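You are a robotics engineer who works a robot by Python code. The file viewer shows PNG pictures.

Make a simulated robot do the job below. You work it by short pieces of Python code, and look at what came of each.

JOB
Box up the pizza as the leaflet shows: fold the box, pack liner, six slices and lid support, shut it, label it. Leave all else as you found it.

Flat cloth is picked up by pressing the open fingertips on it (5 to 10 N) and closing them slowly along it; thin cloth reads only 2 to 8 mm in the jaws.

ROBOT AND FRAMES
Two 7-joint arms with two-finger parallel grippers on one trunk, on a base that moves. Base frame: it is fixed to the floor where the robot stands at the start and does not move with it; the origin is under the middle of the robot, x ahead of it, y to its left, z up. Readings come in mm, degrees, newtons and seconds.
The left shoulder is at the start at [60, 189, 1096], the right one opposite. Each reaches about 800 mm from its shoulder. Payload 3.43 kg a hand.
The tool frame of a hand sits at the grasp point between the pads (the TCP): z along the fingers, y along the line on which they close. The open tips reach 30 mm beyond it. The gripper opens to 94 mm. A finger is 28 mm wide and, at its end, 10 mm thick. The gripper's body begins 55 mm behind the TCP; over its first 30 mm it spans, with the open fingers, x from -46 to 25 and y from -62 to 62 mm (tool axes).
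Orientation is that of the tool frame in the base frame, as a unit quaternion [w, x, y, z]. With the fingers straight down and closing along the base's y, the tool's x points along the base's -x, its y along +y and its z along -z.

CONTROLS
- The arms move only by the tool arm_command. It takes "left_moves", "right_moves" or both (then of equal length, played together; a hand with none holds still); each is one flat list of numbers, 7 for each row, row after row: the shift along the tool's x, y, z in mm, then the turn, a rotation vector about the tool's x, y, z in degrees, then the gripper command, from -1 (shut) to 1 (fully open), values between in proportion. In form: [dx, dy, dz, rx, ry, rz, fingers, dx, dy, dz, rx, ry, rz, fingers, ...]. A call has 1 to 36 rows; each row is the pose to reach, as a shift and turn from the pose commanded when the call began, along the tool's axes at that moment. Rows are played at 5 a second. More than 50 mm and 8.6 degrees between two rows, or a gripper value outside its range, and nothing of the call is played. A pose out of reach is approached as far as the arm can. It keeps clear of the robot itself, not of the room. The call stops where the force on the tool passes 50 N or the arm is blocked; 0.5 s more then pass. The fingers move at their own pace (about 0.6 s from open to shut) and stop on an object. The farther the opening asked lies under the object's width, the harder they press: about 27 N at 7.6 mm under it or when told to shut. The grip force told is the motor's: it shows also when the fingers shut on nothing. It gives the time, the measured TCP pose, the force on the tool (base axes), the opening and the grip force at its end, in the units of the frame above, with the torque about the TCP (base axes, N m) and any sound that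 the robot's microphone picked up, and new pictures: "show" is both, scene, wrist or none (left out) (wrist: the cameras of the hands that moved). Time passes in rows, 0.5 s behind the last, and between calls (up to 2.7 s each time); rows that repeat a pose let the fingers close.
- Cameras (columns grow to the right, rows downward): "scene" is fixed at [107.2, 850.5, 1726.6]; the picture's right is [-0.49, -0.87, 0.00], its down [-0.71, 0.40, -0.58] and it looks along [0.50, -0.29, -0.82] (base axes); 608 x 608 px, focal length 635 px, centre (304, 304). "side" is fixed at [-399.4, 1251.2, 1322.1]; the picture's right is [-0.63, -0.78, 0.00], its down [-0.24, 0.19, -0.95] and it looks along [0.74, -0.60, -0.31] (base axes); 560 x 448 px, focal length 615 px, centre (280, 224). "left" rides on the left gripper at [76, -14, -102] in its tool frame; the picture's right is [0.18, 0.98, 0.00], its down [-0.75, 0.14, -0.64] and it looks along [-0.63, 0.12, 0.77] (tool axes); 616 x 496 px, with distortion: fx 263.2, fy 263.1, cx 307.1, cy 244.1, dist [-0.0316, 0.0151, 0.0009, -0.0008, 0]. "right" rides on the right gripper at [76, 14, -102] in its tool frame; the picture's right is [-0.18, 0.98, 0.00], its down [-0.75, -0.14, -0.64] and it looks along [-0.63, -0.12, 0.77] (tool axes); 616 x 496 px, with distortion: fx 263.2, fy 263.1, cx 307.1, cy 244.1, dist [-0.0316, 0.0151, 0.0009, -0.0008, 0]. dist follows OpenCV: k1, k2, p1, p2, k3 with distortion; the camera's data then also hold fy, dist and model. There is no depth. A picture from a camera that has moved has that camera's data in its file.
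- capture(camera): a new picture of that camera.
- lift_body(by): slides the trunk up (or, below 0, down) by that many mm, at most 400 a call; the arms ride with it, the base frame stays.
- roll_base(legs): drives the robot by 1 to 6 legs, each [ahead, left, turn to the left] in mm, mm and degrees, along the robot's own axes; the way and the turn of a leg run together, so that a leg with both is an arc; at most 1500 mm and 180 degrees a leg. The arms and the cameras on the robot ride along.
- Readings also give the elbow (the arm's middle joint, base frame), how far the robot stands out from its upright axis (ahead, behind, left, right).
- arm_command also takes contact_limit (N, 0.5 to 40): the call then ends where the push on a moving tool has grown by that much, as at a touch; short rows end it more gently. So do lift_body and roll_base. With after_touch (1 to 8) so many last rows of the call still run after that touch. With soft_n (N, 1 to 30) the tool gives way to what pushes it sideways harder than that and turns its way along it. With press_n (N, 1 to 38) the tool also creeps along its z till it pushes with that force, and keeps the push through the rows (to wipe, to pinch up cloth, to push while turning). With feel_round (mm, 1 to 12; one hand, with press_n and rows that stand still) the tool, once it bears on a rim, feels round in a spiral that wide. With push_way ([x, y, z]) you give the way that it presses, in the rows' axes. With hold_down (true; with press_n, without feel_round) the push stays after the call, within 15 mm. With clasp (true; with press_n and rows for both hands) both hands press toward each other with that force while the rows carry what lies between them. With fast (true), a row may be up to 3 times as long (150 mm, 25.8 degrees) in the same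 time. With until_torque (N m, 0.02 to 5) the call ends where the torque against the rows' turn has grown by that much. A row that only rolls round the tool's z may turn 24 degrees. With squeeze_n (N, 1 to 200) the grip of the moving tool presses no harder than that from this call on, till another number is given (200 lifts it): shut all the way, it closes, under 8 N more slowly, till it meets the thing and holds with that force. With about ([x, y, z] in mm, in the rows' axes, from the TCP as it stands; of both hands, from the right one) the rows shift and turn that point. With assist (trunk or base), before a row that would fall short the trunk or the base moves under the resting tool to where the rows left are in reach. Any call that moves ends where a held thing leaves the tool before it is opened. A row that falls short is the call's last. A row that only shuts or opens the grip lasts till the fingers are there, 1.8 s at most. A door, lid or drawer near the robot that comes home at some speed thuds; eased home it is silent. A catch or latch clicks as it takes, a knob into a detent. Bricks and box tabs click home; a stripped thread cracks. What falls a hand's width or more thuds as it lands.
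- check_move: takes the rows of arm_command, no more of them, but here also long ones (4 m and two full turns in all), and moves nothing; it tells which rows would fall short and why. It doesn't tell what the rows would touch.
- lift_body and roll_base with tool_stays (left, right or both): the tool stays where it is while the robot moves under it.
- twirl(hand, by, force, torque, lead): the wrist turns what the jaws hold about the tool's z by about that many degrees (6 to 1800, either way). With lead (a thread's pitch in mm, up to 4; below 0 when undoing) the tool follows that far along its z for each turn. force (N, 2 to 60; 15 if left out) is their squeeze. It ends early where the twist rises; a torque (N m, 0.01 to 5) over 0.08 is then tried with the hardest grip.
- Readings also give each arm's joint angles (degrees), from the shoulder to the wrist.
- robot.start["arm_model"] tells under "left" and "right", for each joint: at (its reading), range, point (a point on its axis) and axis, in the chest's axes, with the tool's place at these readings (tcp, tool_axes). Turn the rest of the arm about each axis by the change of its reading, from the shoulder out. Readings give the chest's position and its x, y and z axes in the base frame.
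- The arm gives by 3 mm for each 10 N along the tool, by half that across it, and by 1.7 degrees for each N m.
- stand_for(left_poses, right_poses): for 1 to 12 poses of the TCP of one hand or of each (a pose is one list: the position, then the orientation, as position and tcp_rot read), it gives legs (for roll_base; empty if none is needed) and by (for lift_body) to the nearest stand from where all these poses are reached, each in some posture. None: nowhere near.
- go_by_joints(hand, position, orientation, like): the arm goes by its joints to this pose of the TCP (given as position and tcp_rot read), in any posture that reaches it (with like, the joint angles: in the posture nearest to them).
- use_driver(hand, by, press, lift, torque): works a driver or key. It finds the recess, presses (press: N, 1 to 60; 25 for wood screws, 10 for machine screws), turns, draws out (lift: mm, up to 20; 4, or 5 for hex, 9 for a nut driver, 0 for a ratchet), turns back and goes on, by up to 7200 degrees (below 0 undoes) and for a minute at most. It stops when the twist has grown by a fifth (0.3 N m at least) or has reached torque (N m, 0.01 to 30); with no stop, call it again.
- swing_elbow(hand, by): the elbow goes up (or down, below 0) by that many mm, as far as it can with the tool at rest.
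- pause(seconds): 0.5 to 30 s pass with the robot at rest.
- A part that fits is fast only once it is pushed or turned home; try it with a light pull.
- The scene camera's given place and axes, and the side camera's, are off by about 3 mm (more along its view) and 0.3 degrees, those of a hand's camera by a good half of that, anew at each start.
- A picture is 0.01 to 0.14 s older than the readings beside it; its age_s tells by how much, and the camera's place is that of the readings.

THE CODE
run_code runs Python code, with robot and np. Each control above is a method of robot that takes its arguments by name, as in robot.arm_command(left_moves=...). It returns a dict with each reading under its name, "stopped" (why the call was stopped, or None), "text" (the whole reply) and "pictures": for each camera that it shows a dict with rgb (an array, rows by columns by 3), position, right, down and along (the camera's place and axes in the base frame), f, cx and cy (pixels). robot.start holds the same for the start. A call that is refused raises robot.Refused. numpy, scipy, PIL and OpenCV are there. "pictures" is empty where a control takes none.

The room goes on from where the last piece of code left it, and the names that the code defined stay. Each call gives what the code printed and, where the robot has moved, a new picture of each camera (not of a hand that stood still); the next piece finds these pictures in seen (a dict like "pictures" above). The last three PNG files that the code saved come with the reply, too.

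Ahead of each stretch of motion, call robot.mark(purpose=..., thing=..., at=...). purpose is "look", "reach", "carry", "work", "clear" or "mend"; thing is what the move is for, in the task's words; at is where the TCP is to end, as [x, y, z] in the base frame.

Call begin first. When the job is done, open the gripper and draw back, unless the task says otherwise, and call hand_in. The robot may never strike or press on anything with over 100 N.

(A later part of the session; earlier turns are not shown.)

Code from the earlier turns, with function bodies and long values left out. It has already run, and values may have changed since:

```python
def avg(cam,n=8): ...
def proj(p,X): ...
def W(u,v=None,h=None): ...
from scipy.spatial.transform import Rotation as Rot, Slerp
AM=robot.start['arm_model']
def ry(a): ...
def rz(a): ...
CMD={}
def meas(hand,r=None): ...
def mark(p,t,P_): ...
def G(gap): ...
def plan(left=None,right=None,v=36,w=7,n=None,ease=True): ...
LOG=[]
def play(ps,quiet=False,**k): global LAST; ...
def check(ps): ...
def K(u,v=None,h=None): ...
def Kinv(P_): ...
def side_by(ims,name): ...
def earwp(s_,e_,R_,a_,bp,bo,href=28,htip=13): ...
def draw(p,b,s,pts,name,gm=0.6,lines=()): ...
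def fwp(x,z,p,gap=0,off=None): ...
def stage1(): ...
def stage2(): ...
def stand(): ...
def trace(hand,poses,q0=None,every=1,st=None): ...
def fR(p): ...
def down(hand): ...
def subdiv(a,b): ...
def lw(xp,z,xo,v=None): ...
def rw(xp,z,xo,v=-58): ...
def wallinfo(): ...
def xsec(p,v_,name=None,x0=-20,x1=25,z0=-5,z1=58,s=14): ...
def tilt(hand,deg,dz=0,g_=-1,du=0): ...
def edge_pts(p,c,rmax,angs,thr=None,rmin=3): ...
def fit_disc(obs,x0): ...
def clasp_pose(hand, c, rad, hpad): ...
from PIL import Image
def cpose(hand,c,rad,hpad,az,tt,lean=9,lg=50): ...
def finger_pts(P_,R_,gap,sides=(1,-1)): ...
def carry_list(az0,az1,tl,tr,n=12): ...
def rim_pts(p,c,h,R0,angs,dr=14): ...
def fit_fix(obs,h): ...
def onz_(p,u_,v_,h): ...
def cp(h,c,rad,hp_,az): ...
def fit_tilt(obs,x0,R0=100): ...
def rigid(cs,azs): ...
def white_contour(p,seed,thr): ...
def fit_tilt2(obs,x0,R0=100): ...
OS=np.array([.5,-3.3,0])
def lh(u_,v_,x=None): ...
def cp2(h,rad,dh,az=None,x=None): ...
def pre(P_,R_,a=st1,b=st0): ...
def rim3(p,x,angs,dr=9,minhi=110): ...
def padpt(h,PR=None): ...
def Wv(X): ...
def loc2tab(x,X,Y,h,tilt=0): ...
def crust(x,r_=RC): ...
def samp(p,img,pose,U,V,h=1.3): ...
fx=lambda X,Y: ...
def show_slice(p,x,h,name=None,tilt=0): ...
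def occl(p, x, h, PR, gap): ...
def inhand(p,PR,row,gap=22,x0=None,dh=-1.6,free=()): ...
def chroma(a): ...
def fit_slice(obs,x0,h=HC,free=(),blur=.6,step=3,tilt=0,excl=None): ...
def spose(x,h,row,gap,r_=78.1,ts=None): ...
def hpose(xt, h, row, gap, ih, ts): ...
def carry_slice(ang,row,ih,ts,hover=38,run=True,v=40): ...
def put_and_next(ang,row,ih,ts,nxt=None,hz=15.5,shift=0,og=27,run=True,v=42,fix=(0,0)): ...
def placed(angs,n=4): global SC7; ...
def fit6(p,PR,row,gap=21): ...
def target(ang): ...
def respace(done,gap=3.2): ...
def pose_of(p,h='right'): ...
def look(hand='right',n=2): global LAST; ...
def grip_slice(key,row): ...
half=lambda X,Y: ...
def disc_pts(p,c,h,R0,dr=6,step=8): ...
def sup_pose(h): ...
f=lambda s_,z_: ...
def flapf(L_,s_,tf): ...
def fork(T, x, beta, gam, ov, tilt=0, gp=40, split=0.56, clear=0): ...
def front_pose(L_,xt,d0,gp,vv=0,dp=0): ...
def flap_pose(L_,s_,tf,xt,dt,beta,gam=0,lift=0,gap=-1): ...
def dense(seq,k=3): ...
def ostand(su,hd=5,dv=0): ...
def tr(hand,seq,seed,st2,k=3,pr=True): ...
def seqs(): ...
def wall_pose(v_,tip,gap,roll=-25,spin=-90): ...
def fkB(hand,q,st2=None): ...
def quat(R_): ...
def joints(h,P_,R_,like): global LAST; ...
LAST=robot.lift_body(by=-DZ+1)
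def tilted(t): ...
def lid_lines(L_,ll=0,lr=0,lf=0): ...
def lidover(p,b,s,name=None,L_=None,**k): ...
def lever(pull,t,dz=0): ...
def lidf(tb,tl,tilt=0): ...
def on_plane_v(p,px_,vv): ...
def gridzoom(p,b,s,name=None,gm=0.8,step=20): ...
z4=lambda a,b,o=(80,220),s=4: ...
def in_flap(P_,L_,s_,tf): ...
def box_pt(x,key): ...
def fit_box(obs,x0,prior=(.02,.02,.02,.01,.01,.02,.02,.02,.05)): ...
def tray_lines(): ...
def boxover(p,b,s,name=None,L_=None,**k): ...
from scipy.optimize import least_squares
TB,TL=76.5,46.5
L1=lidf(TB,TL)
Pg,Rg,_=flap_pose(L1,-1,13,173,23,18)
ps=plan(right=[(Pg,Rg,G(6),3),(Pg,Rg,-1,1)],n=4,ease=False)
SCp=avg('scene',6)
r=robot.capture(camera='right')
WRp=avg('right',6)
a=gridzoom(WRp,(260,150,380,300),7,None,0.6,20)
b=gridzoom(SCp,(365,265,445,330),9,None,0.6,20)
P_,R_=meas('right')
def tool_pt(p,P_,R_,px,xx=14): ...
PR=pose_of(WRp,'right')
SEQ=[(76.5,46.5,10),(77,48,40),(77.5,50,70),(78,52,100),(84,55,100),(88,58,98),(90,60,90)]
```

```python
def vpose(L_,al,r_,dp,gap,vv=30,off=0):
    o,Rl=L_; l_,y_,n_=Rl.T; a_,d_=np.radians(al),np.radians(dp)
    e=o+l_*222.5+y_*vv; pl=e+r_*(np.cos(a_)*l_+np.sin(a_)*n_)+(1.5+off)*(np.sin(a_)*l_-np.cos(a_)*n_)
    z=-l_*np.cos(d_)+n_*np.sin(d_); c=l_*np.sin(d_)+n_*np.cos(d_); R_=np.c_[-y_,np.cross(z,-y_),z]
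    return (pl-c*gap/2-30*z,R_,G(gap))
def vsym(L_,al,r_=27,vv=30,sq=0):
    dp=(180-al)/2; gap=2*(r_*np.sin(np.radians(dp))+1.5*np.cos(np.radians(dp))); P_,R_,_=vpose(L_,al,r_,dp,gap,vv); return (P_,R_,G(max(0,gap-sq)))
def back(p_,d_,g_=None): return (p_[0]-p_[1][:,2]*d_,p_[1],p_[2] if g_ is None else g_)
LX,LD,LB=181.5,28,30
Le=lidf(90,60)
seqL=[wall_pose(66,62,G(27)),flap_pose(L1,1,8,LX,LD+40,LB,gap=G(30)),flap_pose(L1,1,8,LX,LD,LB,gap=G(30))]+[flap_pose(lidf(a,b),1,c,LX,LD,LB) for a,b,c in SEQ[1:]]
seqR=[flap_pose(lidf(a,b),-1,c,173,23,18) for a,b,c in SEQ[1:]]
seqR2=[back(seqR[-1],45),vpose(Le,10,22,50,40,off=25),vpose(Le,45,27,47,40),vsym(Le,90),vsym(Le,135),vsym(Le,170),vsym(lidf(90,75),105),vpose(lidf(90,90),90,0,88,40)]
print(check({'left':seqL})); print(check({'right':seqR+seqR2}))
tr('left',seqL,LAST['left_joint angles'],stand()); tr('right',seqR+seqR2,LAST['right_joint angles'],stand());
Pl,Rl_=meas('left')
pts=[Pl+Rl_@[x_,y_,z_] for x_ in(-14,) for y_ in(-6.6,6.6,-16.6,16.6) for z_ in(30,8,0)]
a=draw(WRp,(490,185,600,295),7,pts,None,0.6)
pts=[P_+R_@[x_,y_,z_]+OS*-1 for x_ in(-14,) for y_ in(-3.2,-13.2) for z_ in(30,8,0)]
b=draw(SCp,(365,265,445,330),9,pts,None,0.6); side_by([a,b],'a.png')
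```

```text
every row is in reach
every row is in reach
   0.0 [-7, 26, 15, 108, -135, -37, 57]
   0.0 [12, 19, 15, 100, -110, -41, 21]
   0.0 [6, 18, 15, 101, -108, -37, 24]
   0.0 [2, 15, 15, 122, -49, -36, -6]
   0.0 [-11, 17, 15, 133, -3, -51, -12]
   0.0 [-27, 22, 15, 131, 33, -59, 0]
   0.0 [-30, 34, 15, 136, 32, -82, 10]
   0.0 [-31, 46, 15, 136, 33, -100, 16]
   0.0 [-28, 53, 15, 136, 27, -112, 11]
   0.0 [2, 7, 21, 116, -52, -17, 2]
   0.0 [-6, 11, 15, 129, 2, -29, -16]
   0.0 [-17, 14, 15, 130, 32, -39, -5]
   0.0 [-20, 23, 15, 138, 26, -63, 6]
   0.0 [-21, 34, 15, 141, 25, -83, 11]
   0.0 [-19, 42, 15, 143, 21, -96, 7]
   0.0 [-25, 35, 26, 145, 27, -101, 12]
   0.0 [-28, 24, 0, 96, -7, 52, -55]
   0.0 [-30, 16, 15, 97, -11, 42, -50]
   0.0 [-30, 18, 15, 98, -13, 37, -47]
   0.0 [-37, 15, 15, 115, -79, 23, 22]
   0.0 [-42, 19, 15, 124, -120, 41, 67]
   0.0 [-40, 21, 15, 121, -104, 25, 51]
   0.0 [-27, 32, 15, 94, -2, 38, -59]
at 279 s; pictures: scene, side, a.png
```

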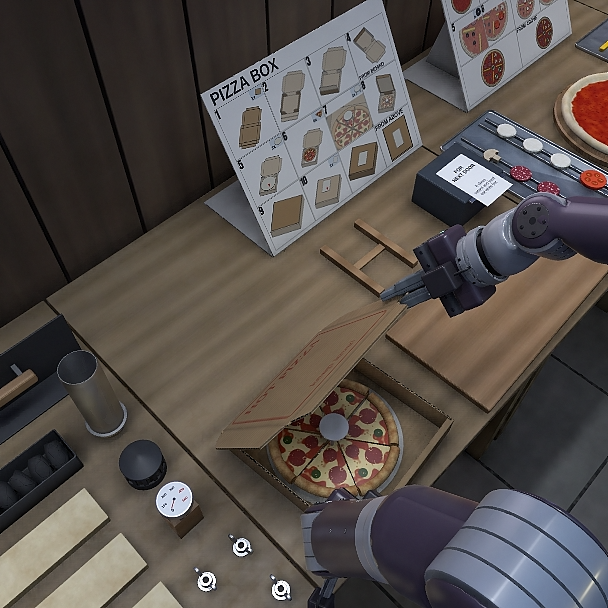

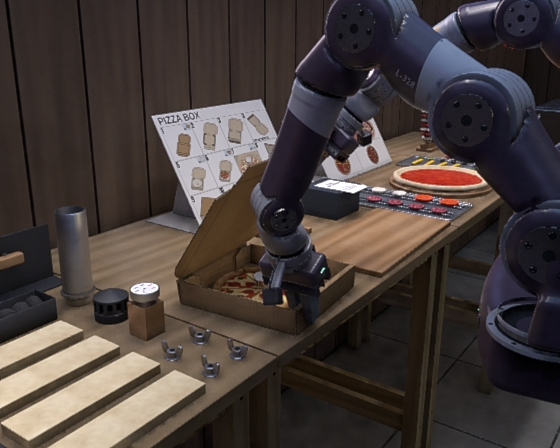

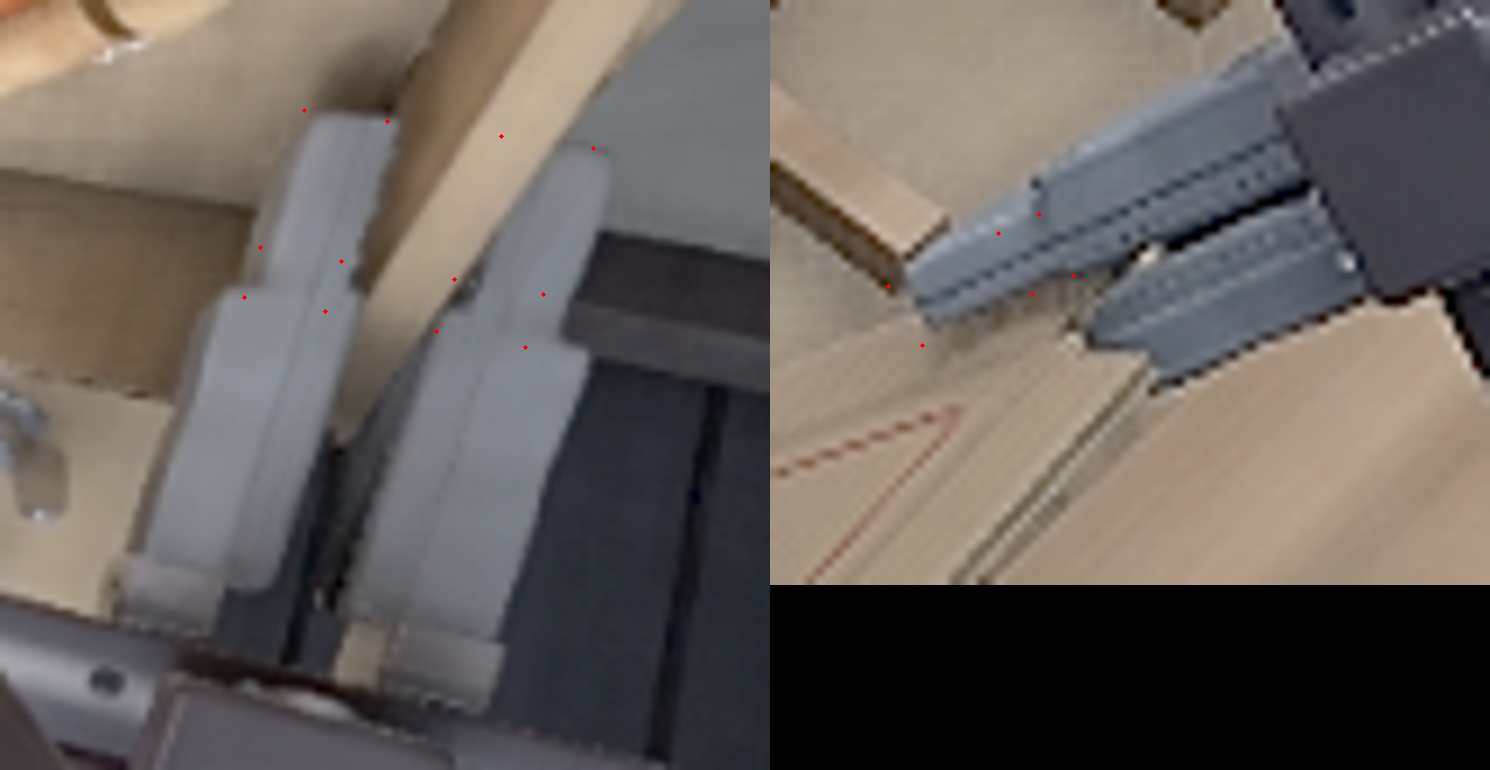

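```python
def lid_cloud(L_,ll,lr,lf):
    o,Rl=L_; pts=[o+Rl@[x_,y_,0] for x_ in np.linspace(0,222.5,30) for y_ in np.linspace(-107.5,107.5,30)]; tag=['lid']*len(pts)
    for s_,t_,nm in((1,ll,'l'),(-1,lr,'r')):
        o2,l_,f_,m_=flapf(L_,s_,t_)
        for d_ in np.linspace(0,35,10):
            for x_ in np.linspace(np.interp(d_,[0,8,21,35],[5,7,20,42]),217-15*d_/35,45): pts.append(o2+l_*x_+f_*d_); tag.append(nm)
    e=o+Rl@[222.5,0,0]; R2=Rl@ry(-lf)
    for r_ in np.linspace(0,35,10):
        for y_ in np.linspace(-1,1,45)*(101-10*r_/35): pts.append(e+R2@[r_,y_,0]); tag.append('f')
    return np.array(pts),np.array(tag)
def tray_cloud():
    pts=[]
    for h_ in(0,15,30,43.5):
        for t_ in np.linspace(-1,1,50):
            pts+=[K(115*t_,112.5,h_),K(115*t_,-112.5,h_),K(-119,112*t_,h_),K(-108.5,112*t_,h_)]
    return np.array(pts)
def hand_boxes(gap,hand):
    b={}
    for s_ in(1,-1):
        y=sorted([s_*gap/2,s_*(gap/2+10.5)]); b['tip%+d'%s_]=([-14,y[0],2],[14,y[1],30])
        y=sorted([s_*(gap/2-2.5),s_*(gap/2+14)]); b['fin%+d'%s_]=([-14,y[0],-55],[14,y[1],2])
    b['body']=([-46,-58,-85],[25,58,-55]); b['hous']=([-46,-58,-130],[35,58,-85]); b['wrist']=([-45,-45,-240],[45,45,-130])
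    cy=14 if hand=='right' else -14; b['cam']=([58,cy-16,-122],[94,cy+16,-88])
    return b
def clear(hand,p_,cloud,tag=None,skip=()):
    gap=(p_[2]+1)*47; Q=(cloud-p_[0])@p_[1]; best=(1e9,None,None)
    for nm,(lo,hi) in hand_boxes(max(gap,3),hand).items():
        if nm[:3] in skip: continue
        dd=np.maximum(np.array(lo)-Q,Q-np.array(hi)); d_=np.where((dd<0).all(1),dd.max(1),np.linalg.norm(np.maximum(dd,0),axis=1)); i=d_.argmin()
        if d_[i]<best[0]: best=(round(float(d_[i]),1),nm,None if tag is None else str(tag[i]))
    return best
def hand_cloud(hand,p_):
    gap=(p_[2]+1)*47; pts=[]
    for nm,(lo,hi) in hand_boxes(max(gap,3),hand).items():
        ax=[np.linspace(a,b,max(2,int((b-a)/8)+1)) for a,b in zip(lo,hi)]; pts.append(np.array(np.meshgrid(*ax)).reshape(3,-1).T)
    return p_[0]+np.vstack(pts)@p_[1].T
LX=179
P0,R0=CMD['left']
pre=flap_pose(L1,1,8,LX+12,LD+36,LB,gap=G(30)); grasp=flap_pose(L1,1,8,LX,LD,LB,gap=G(24))
ps=plan(left=[(P0,R0,G(27),1),(P0+[0,0,46],R0,G(27),2),pre+(6,),grasp+(2.5,)],ease=False,n=12)
ps['left'][0]=(P0+[0,0,1],R0,G(27))
C,T_=lid_cloud(L1,8,13,10); TC=tray_cloud()
for p_ in ps['left']: print(Kinv(p_[0]+30*p_[1][:,2]),clear('left',p_,C,T_),clear('left',p_,TC))
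print(check(ps)[:80])
```

```text
[-111.2   69.8   13.7] (60.2, 'wrist', 'f') (2.9, 'fin-1', None)
[-111.2   69.8   27.7] (56.7, 'wrist', 'f') (4.7, 'fin-1', None)
[-111.2   69.8   55.7] (49.9, 'hous', 'f') (8.6, 'tip-1', None)
[-103.8   74.8   80.2] (43.3, 'hous', 'f') (29.2, 'tip-1', None)
[-85.5  91.2 108.5] (37.4, 'hous', 'f') (54.5, 'tip-1', None)
[-60.7 114.1 137.8] (28.8, 'body', 'f') (82.3, 'tip-1', None)
[-33.7 138.3 164.6] (31.1, 'fin+1', 'l') (111.9, 'tip-1', None)
[ -8.8 158.7 185.9] (8.2, 'tip+1', 'l') (136.7, 'tip-1', None)
[  9.9 170.  198.2] (19.3, 'tip+1', 'l') (150.4, 'tip-1', None)
[ 18.8 168.2 199.8] (17.8, 'tip-1', 'l') (150.5, 'tip-1', None)
[ 23.6 155.3 198.2] (8.9, 'tip-1', 'l') (144.6, 'tip-1', None)
[ 25.4 135.2 192.5] (10.5, 'fin+1', 'l') (133.9, 'tip-1', None)
every row is in reach
at 279 s; pictures: scene, side
```

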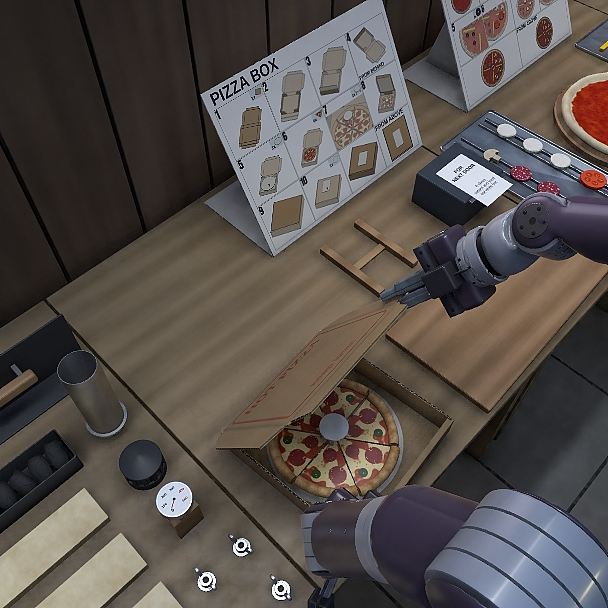

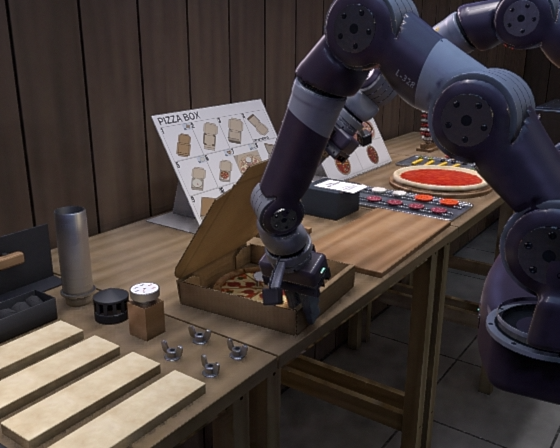

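```python
pre0=flap_pose(L1,1,8,LX+14,LD+50,LB,lift=25,gap=G(28)); pre=flap_pose(L1,1,8,LX+8,LD+26,LB,gap=G(28))
ps=plan(left=[(P0,R0,G(27),1),(P0+[0,0,46],R0,G(27),2),pre0+(5.5,),pre+(2.5,)],ease=False,n=11)
ps['left'][0]=(P0+[0,0,1],R0,G(27))
print([clear('left',p_,C,T_)[0] for p_ in ps['left']],check(ps)[:30])
mark('reach','left side flap of the lid',pre[0])
r=play(ps)
SCp=avg('scene',6); WLp=avg('left',3); WRp=avg('right',3)
a=boxover(WLp,(60,20,460,340),2,None,L1,ll=8,lr=13,lf=10); b=boxover(WRp,(216,20,616,340),2,None,L1,ll=8,lr=13,lf=10)
side_by([a,b],'b.png')
```

```text
[60.2, 56.2, 47.9, 46.4, 45.0, 50.0, 43.1, 31.6, 28.8, 22.1, 15.6] every row is in reach
t 281.4 stopped: None ["left joints allow a turn about the tool's z of: [190.0, -150.0]", 'stops so far: 1, the hardest at 52 N']
  left tcp [-126.6  163.1  218.6] tip [-109.4  149.9  197.8] z [0.57, -0.44, -0.69] F [ 0.5 -0.1 -0.3] T [0.01, 0.03, 0.0] gap 27.2 grip 0.0 | cmd-meas [ 0.4  0.7 -0.7] 0.3
  right tcp [ -87.3 -146.9  209.4] tip [ -71.  -136.3  186.6] z [0.54, 0.36, -0.76] F [-0.1 -0.7 -0.4] T [-0.02, -0.01, 0.04] gap 6.3 grip 21.7 | cmd-meas [-0.3 -1.8  0.2] 0.5
at 281 s; pictures: scene, left, side, b.png
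```

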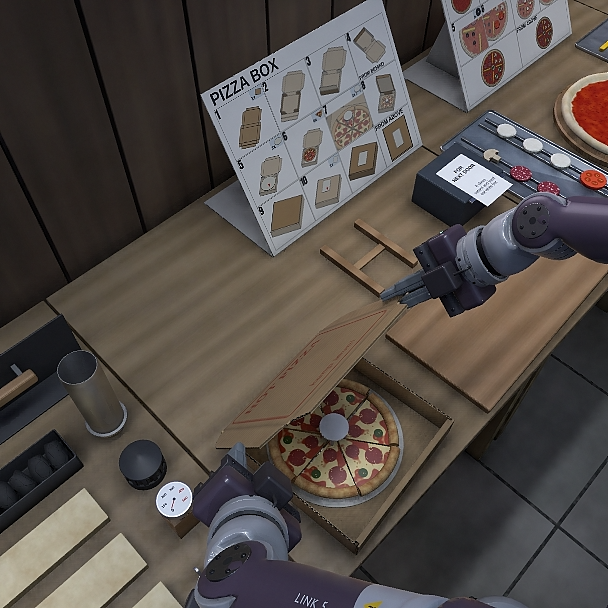

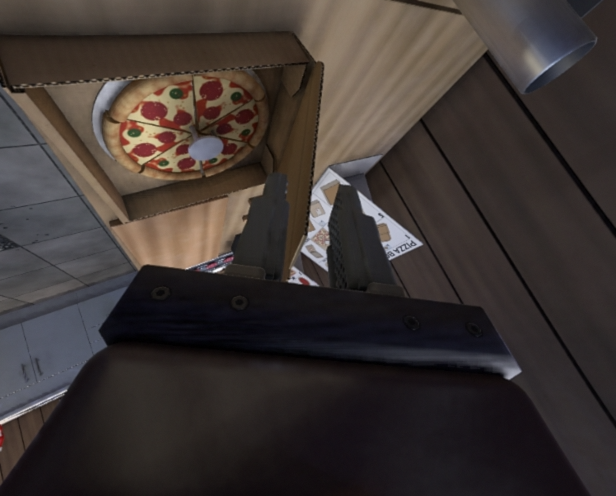

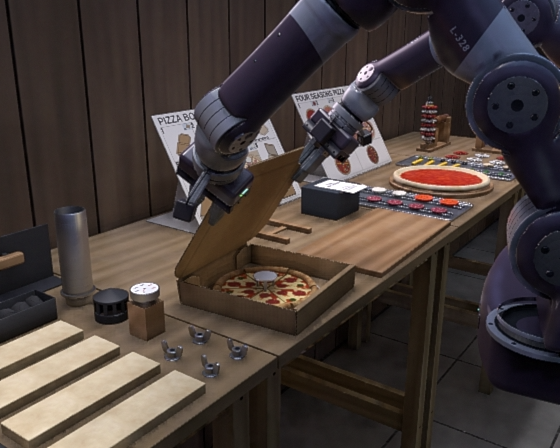

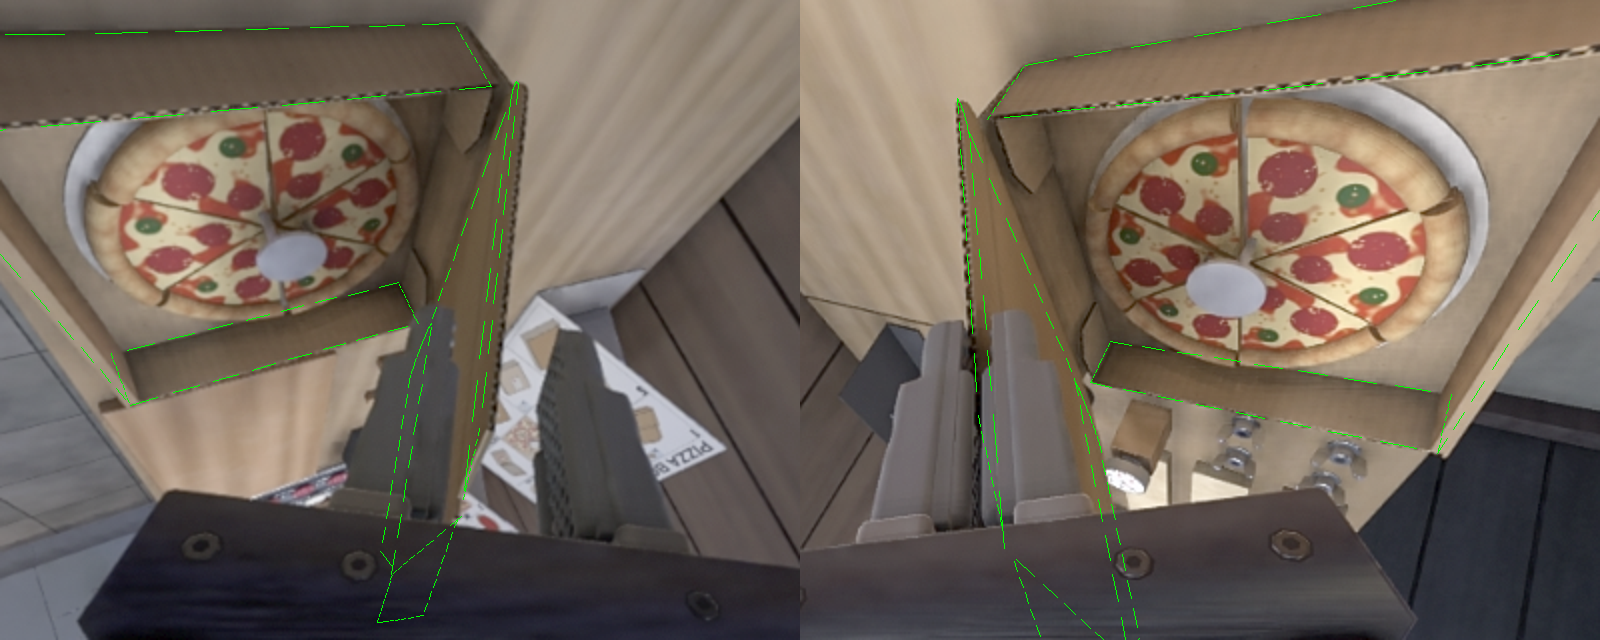

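```python
a=boxover(WLp,(270,190,340,290),9,None,L1,ll=8,lr=13,lf=10); b=boxover(WLp,(275,20,345,120),9,None,L1,ll=8,lr=13,lf=10)
side_by([a,b],'a.png')
SDp=avg('side',6)
side_by([gridzoom(SCp,(205,400,325,480),7,None,0.6,20),gridzoom(SDp,(165,140,265,300),6,None,0.6,20)],'b.png')
```

```text
at 281 s; pictures: a.png, b.png
```

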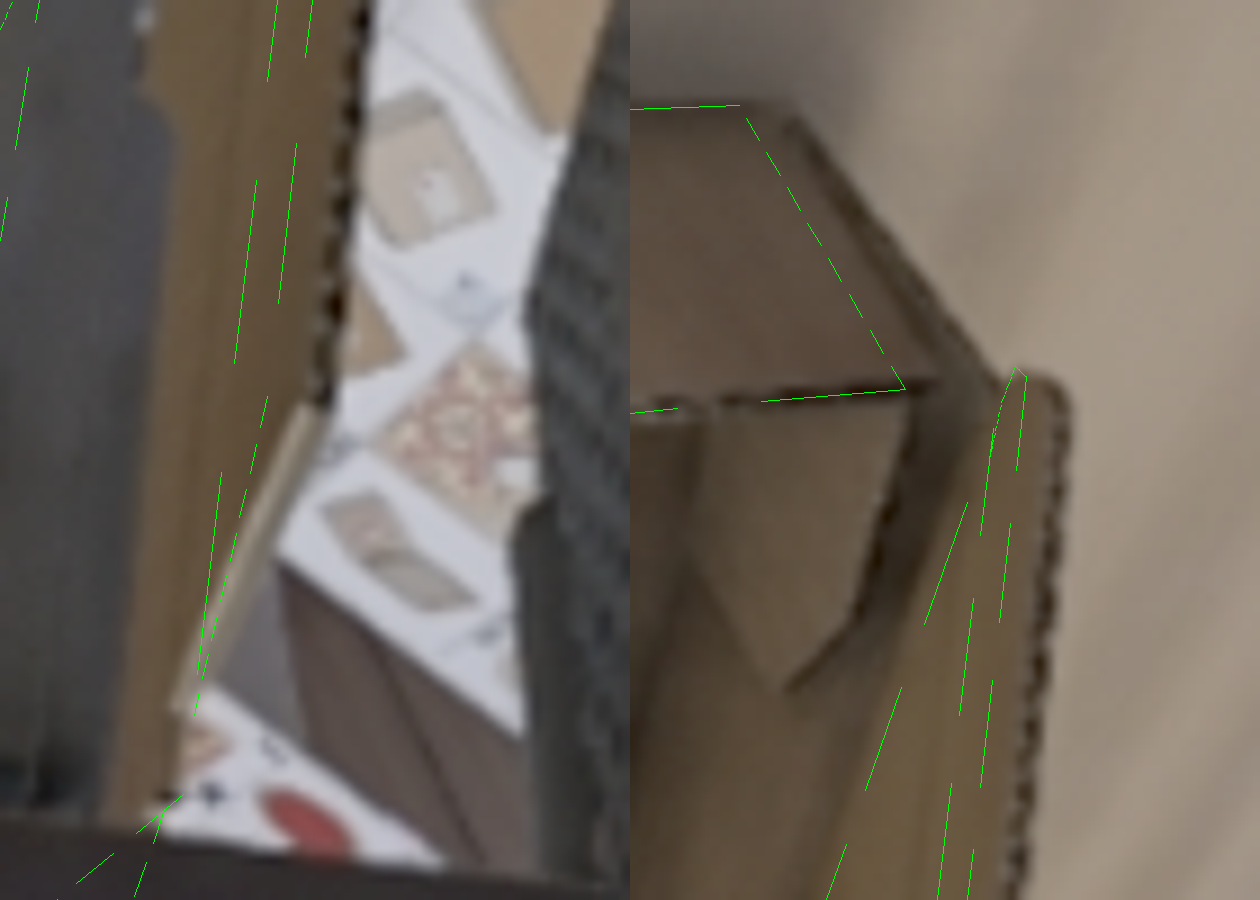

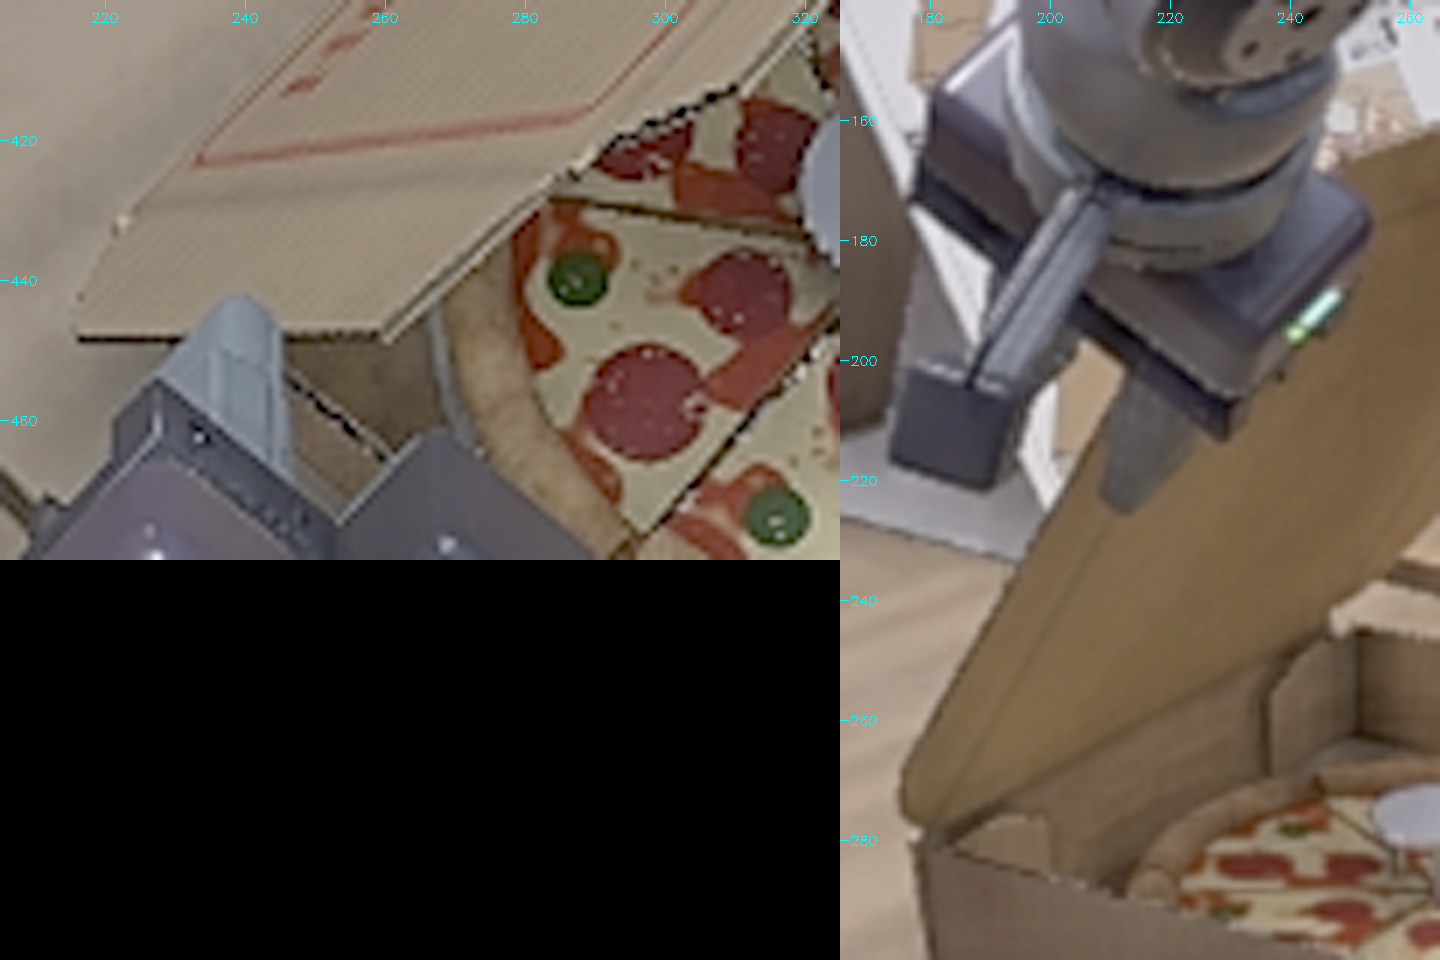

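```python
print([(round(x_[2]['left_finger_gap'],1),round(x_[2]['left_grasp_force'])) for x_ in LOG if 'left' in x_[0] and x_[0]['left'][-1][2]<=-0.99][-12:])
LX,LD=180.5,25.5
gl=flap_pose(L1,1,4,LX,LD,LB,gap=G(16))
ps=plan(left=[gl+(3,)],n=3,ease=False); ps['left']+=[(gl[0],gl[1],-1)]
mark('reach','left side flap of the lid',gl[0])
r=play(ps)
WLp=avg('left',4); SCp=avg('scene',6)
a=boxover(WLp,(240,30,380,290),4,None,L1,ll=4,lr=13,lf=10); b=boxover(SCp,(200,280,470,550),3.5,None,L1,ll=4,lr=13,lf=10)
side_by([a,b],'a.png')
```

```text
[(0.0, 21), (0.0, 22), (0.0, 21), (0.0, 21), (0.0, 21), (0.0, 21), (0.0, 21), (15.0, 27), (14.9, 27), (13.1, 25), (13.1, 25), (13.2, 25)]
t 283.5 stopped: None ["left joints allow a turn about the tool's z of: [200.0, -150.0]", 'stops so far: 1, the hardest at 52 N']
  left tcp [-116.3  135.   216.8] tip [-100.   121.6  195.5] z [0.54, -0.45, -0.71] F [-1.9  1.5  0.6] T [0.11, -0.01, -0.1] gap 2.1 grip 27.0 | cmd-meas [ 2.   1.8 -0.6] 0.3
  right tcp [ -87.  -147.1  209.6] tip [ -70.8 -136.4  186.8] z [0.54, 0.36, -0.76] F [ 1.3 -1.4  0.9] T [0.02, 0.03, 0.05] gap 6.3 grip 21.6 | cmd-meas [-0.6 -1.7  0. ] 0.4
at 284 s; pictures: scene, left, side, a.png
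```

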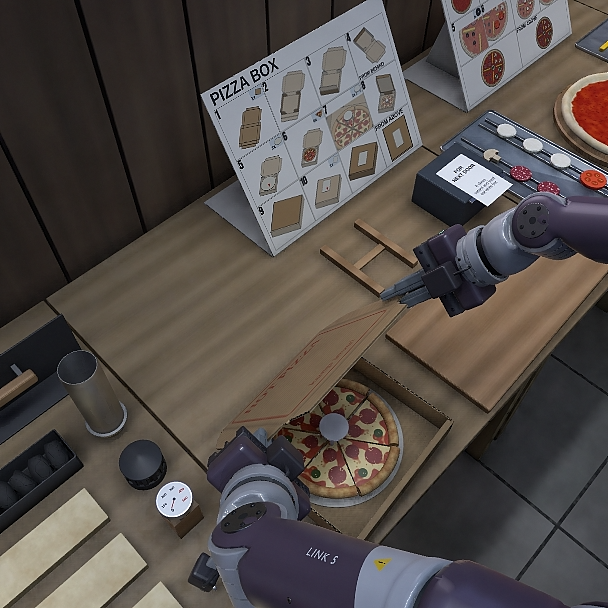

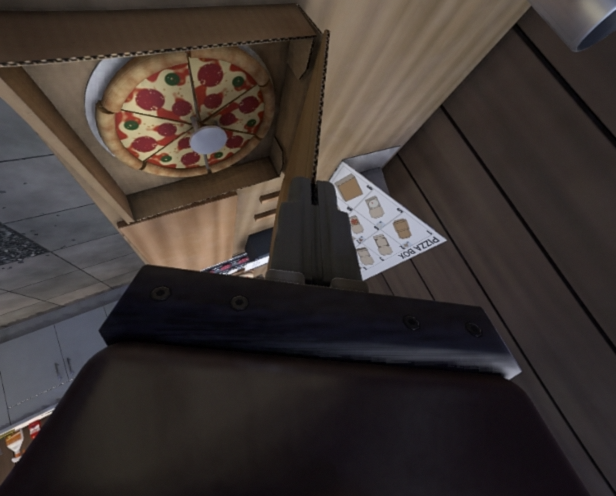

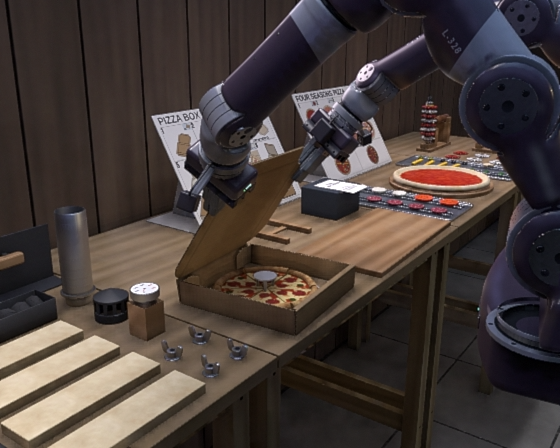

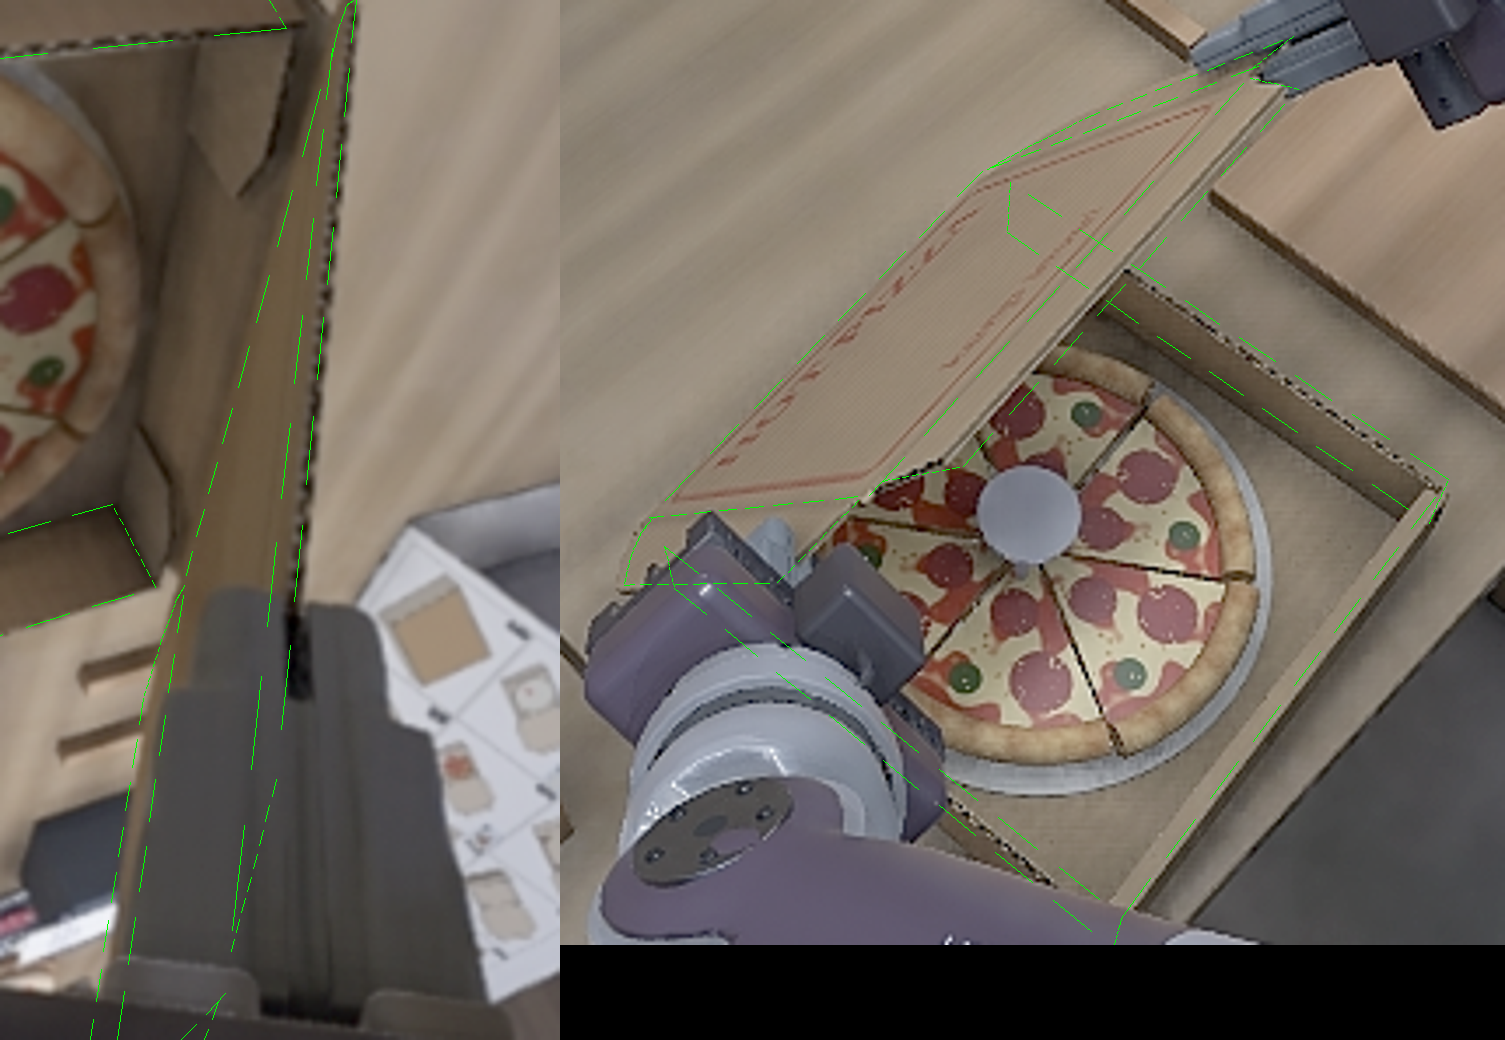

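```python
def ffr(L_,s_,tf):
    o,l_,f_,m_=flapf(L_,s_,tf); return o,np.c_[l_,f_,np.cross(l_,f_)]
REL={}
for h,s_,tf in(('left',1,4),('right',-1,13)):
    o,Rf=ffr(L1,s_,tf); Pm,Rm=meas(h); Pc,Rc=CMD[h]; Pm=Pm*.7+Pc*.3
    REL[h]=(Rf.T@(Pm-o),Rf.T@Rc); print(h,in_flap(Pm+30*Rc[:,2],L1,s_,tf))
def held(h,L_,tf,g_=-1):
    o,Rf=ffr(L_,1 if h=='left' else -1,tf); return (o+Rf@REL[h][0],Rf@REL[h][1],g_)
N=14; wt=np.ones(N); wt[0]=.6; wt[-1]=.5; S=np.cumsum(wt)/wt.sum()
ps={'left':[held('left',lidf(76.5+1*s_,46.5+1.5*s_),4+96*s_) for s_ in S],'right':[held('right',lidf(76.5+1*s_,46.5+1.5*s_),13+87*s_) for s_ in S]}
print(check(ps)[:200])
print(min(clear('left',a,hand_cloud('right',b))[0] for a,b in zip(ps['left'],ps['right'])))
C,T_=lid_cloud(lidf(77.5,48),100,100,10); m_=T_=='f'; print([clear(h,ps[h][-1],C[m_]) for h in ps])
mark('work','side flaps of the lid',ps['right'][-1][0])
r=play(ps,contact_limit=22)
L2=lidf(77.5,48)
SCp=avg('scene',6); WLp=avg('left',3); WRp=avg('right',3)
a=boxover(WLp,(0,0,616,340),1.5,None,L2,ll=100,lr=100,lf=10); b=boxover(WRp,(0,0,616,340),1.5,None,L2,ll=100,lr=100,lf=10)
Image.fromarray(np.vstack([a,b])).save('b.png')
```

```text
left [181.7  24.4   1.1]
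right [172.7  21.8  -0.2]
every row is in reach
62.5
[(23.7, 'body', None), (6.7, 'body', None)]
t 287.1 stopped: None ["left joints allow a turn about the tool's z of: [160.0, -190.0]", "right joints allow a turn about the tool's z of: [210.0, -160.0]", 'stops so far: 1, the hardest at 52 N']
  left tcp [-148.3   86.1  191.6] tip [-121.7   91.3  178.7] z [0.89, 0.17, -0.43] F [-0.4  5.2  0.5] T [-0.03, 0.28, 0.01] gap 2.1 grip 27.0 | cmd-meas [ 0.9 -1.  -0.3] 0.7
  right tcp [-119.1 -116.5  191. ] tip [ -95.2 -115.7  173. ] z [0.8, 0.02, -0.6] F [-0.5 -3.8  0.3] T [-0.02, 0.04, 0.03] gap 6.4 grip 22.0 | cmd-meas [ 1.4  1.6 -0.2] 0.3
at 287 s; pictures: scene, right, left, side, b.png
```

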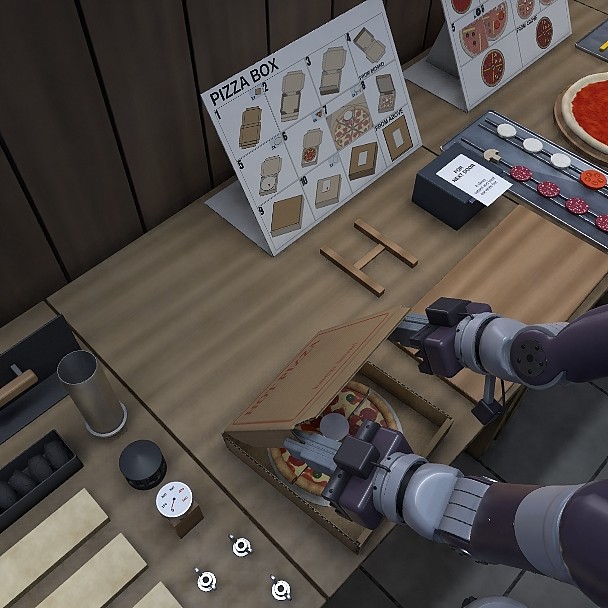

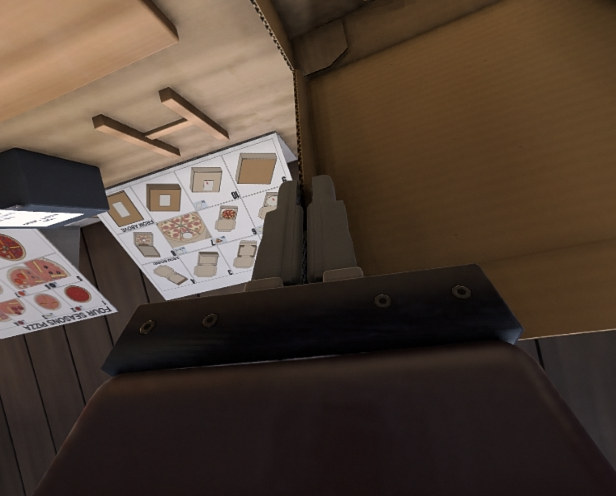

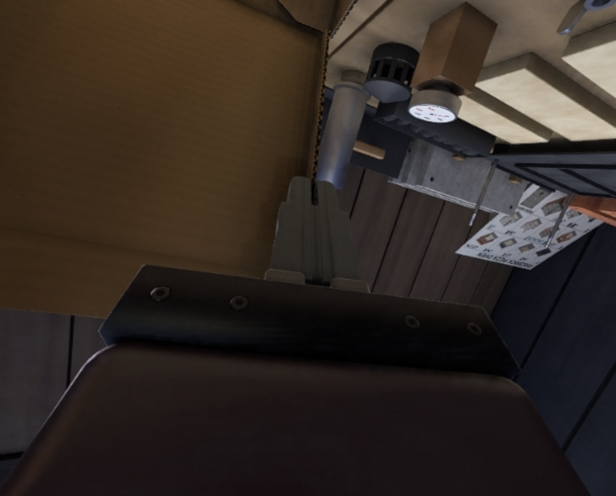

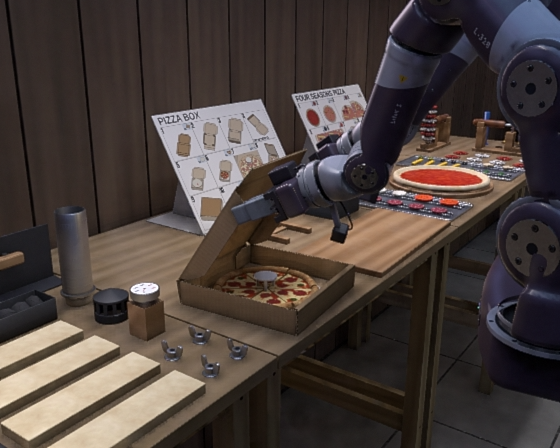

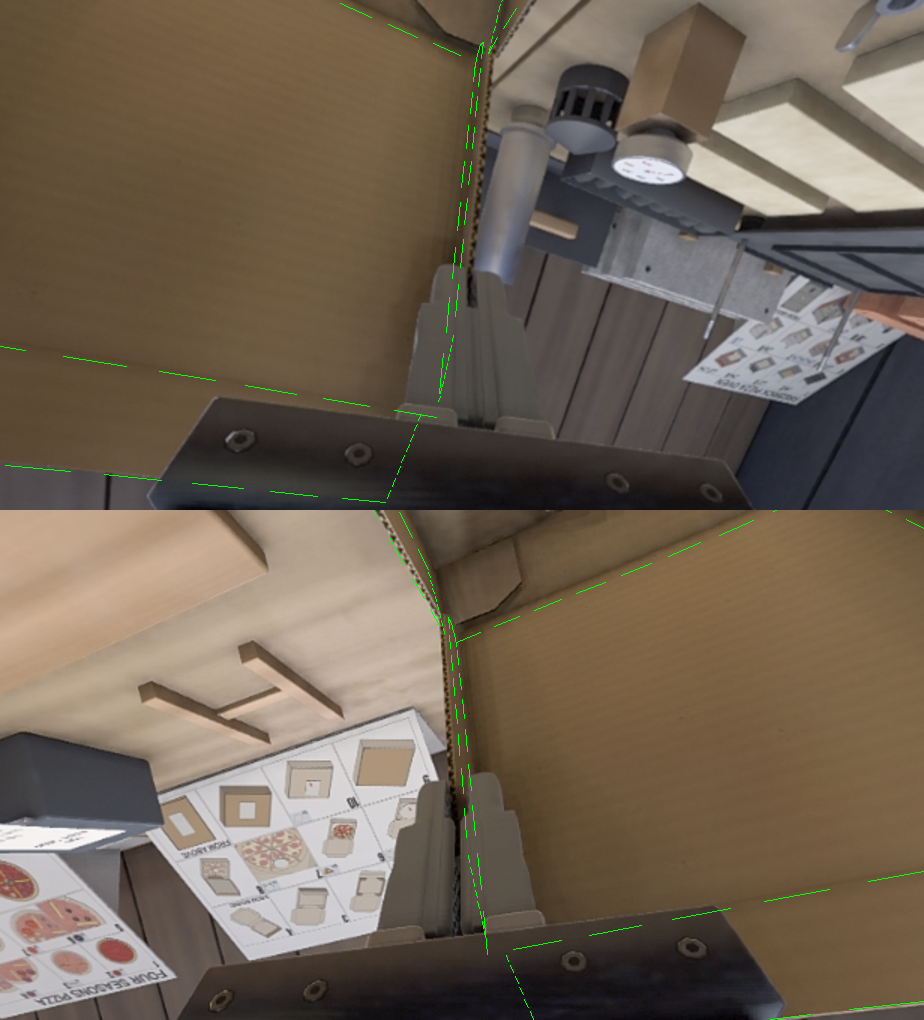

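```python
WLp=avg('left',8); WRp=avg('right',8); SDp=avg('side',8); SCp=avg('scene',8)
a=gridzoom(WLp,(270,0,370,100),8,None,0.55,10); b=gridzoom(WRp,(250,20,350,120),8,None,0.55,10)
side_by([a,b],'a.png')
a=boxover(WLp,(270,0,370,100),8,None,L2,ll=100,lr=100,lf=10); b=boxover(WRp,(250,20,350,120),8,None,L2,ll=100,lr=100,lf=10)
side_by([a,b],'b.png')
side_by([gridzoom(SCp,(210,400,320,490),7,None,0.6,20),gridzoom(SDp,(165,180,265,320),6,None,0.6,20)],'c.png')
```

```text
at 287 s; pictures: a.png, b.png, c.png
```

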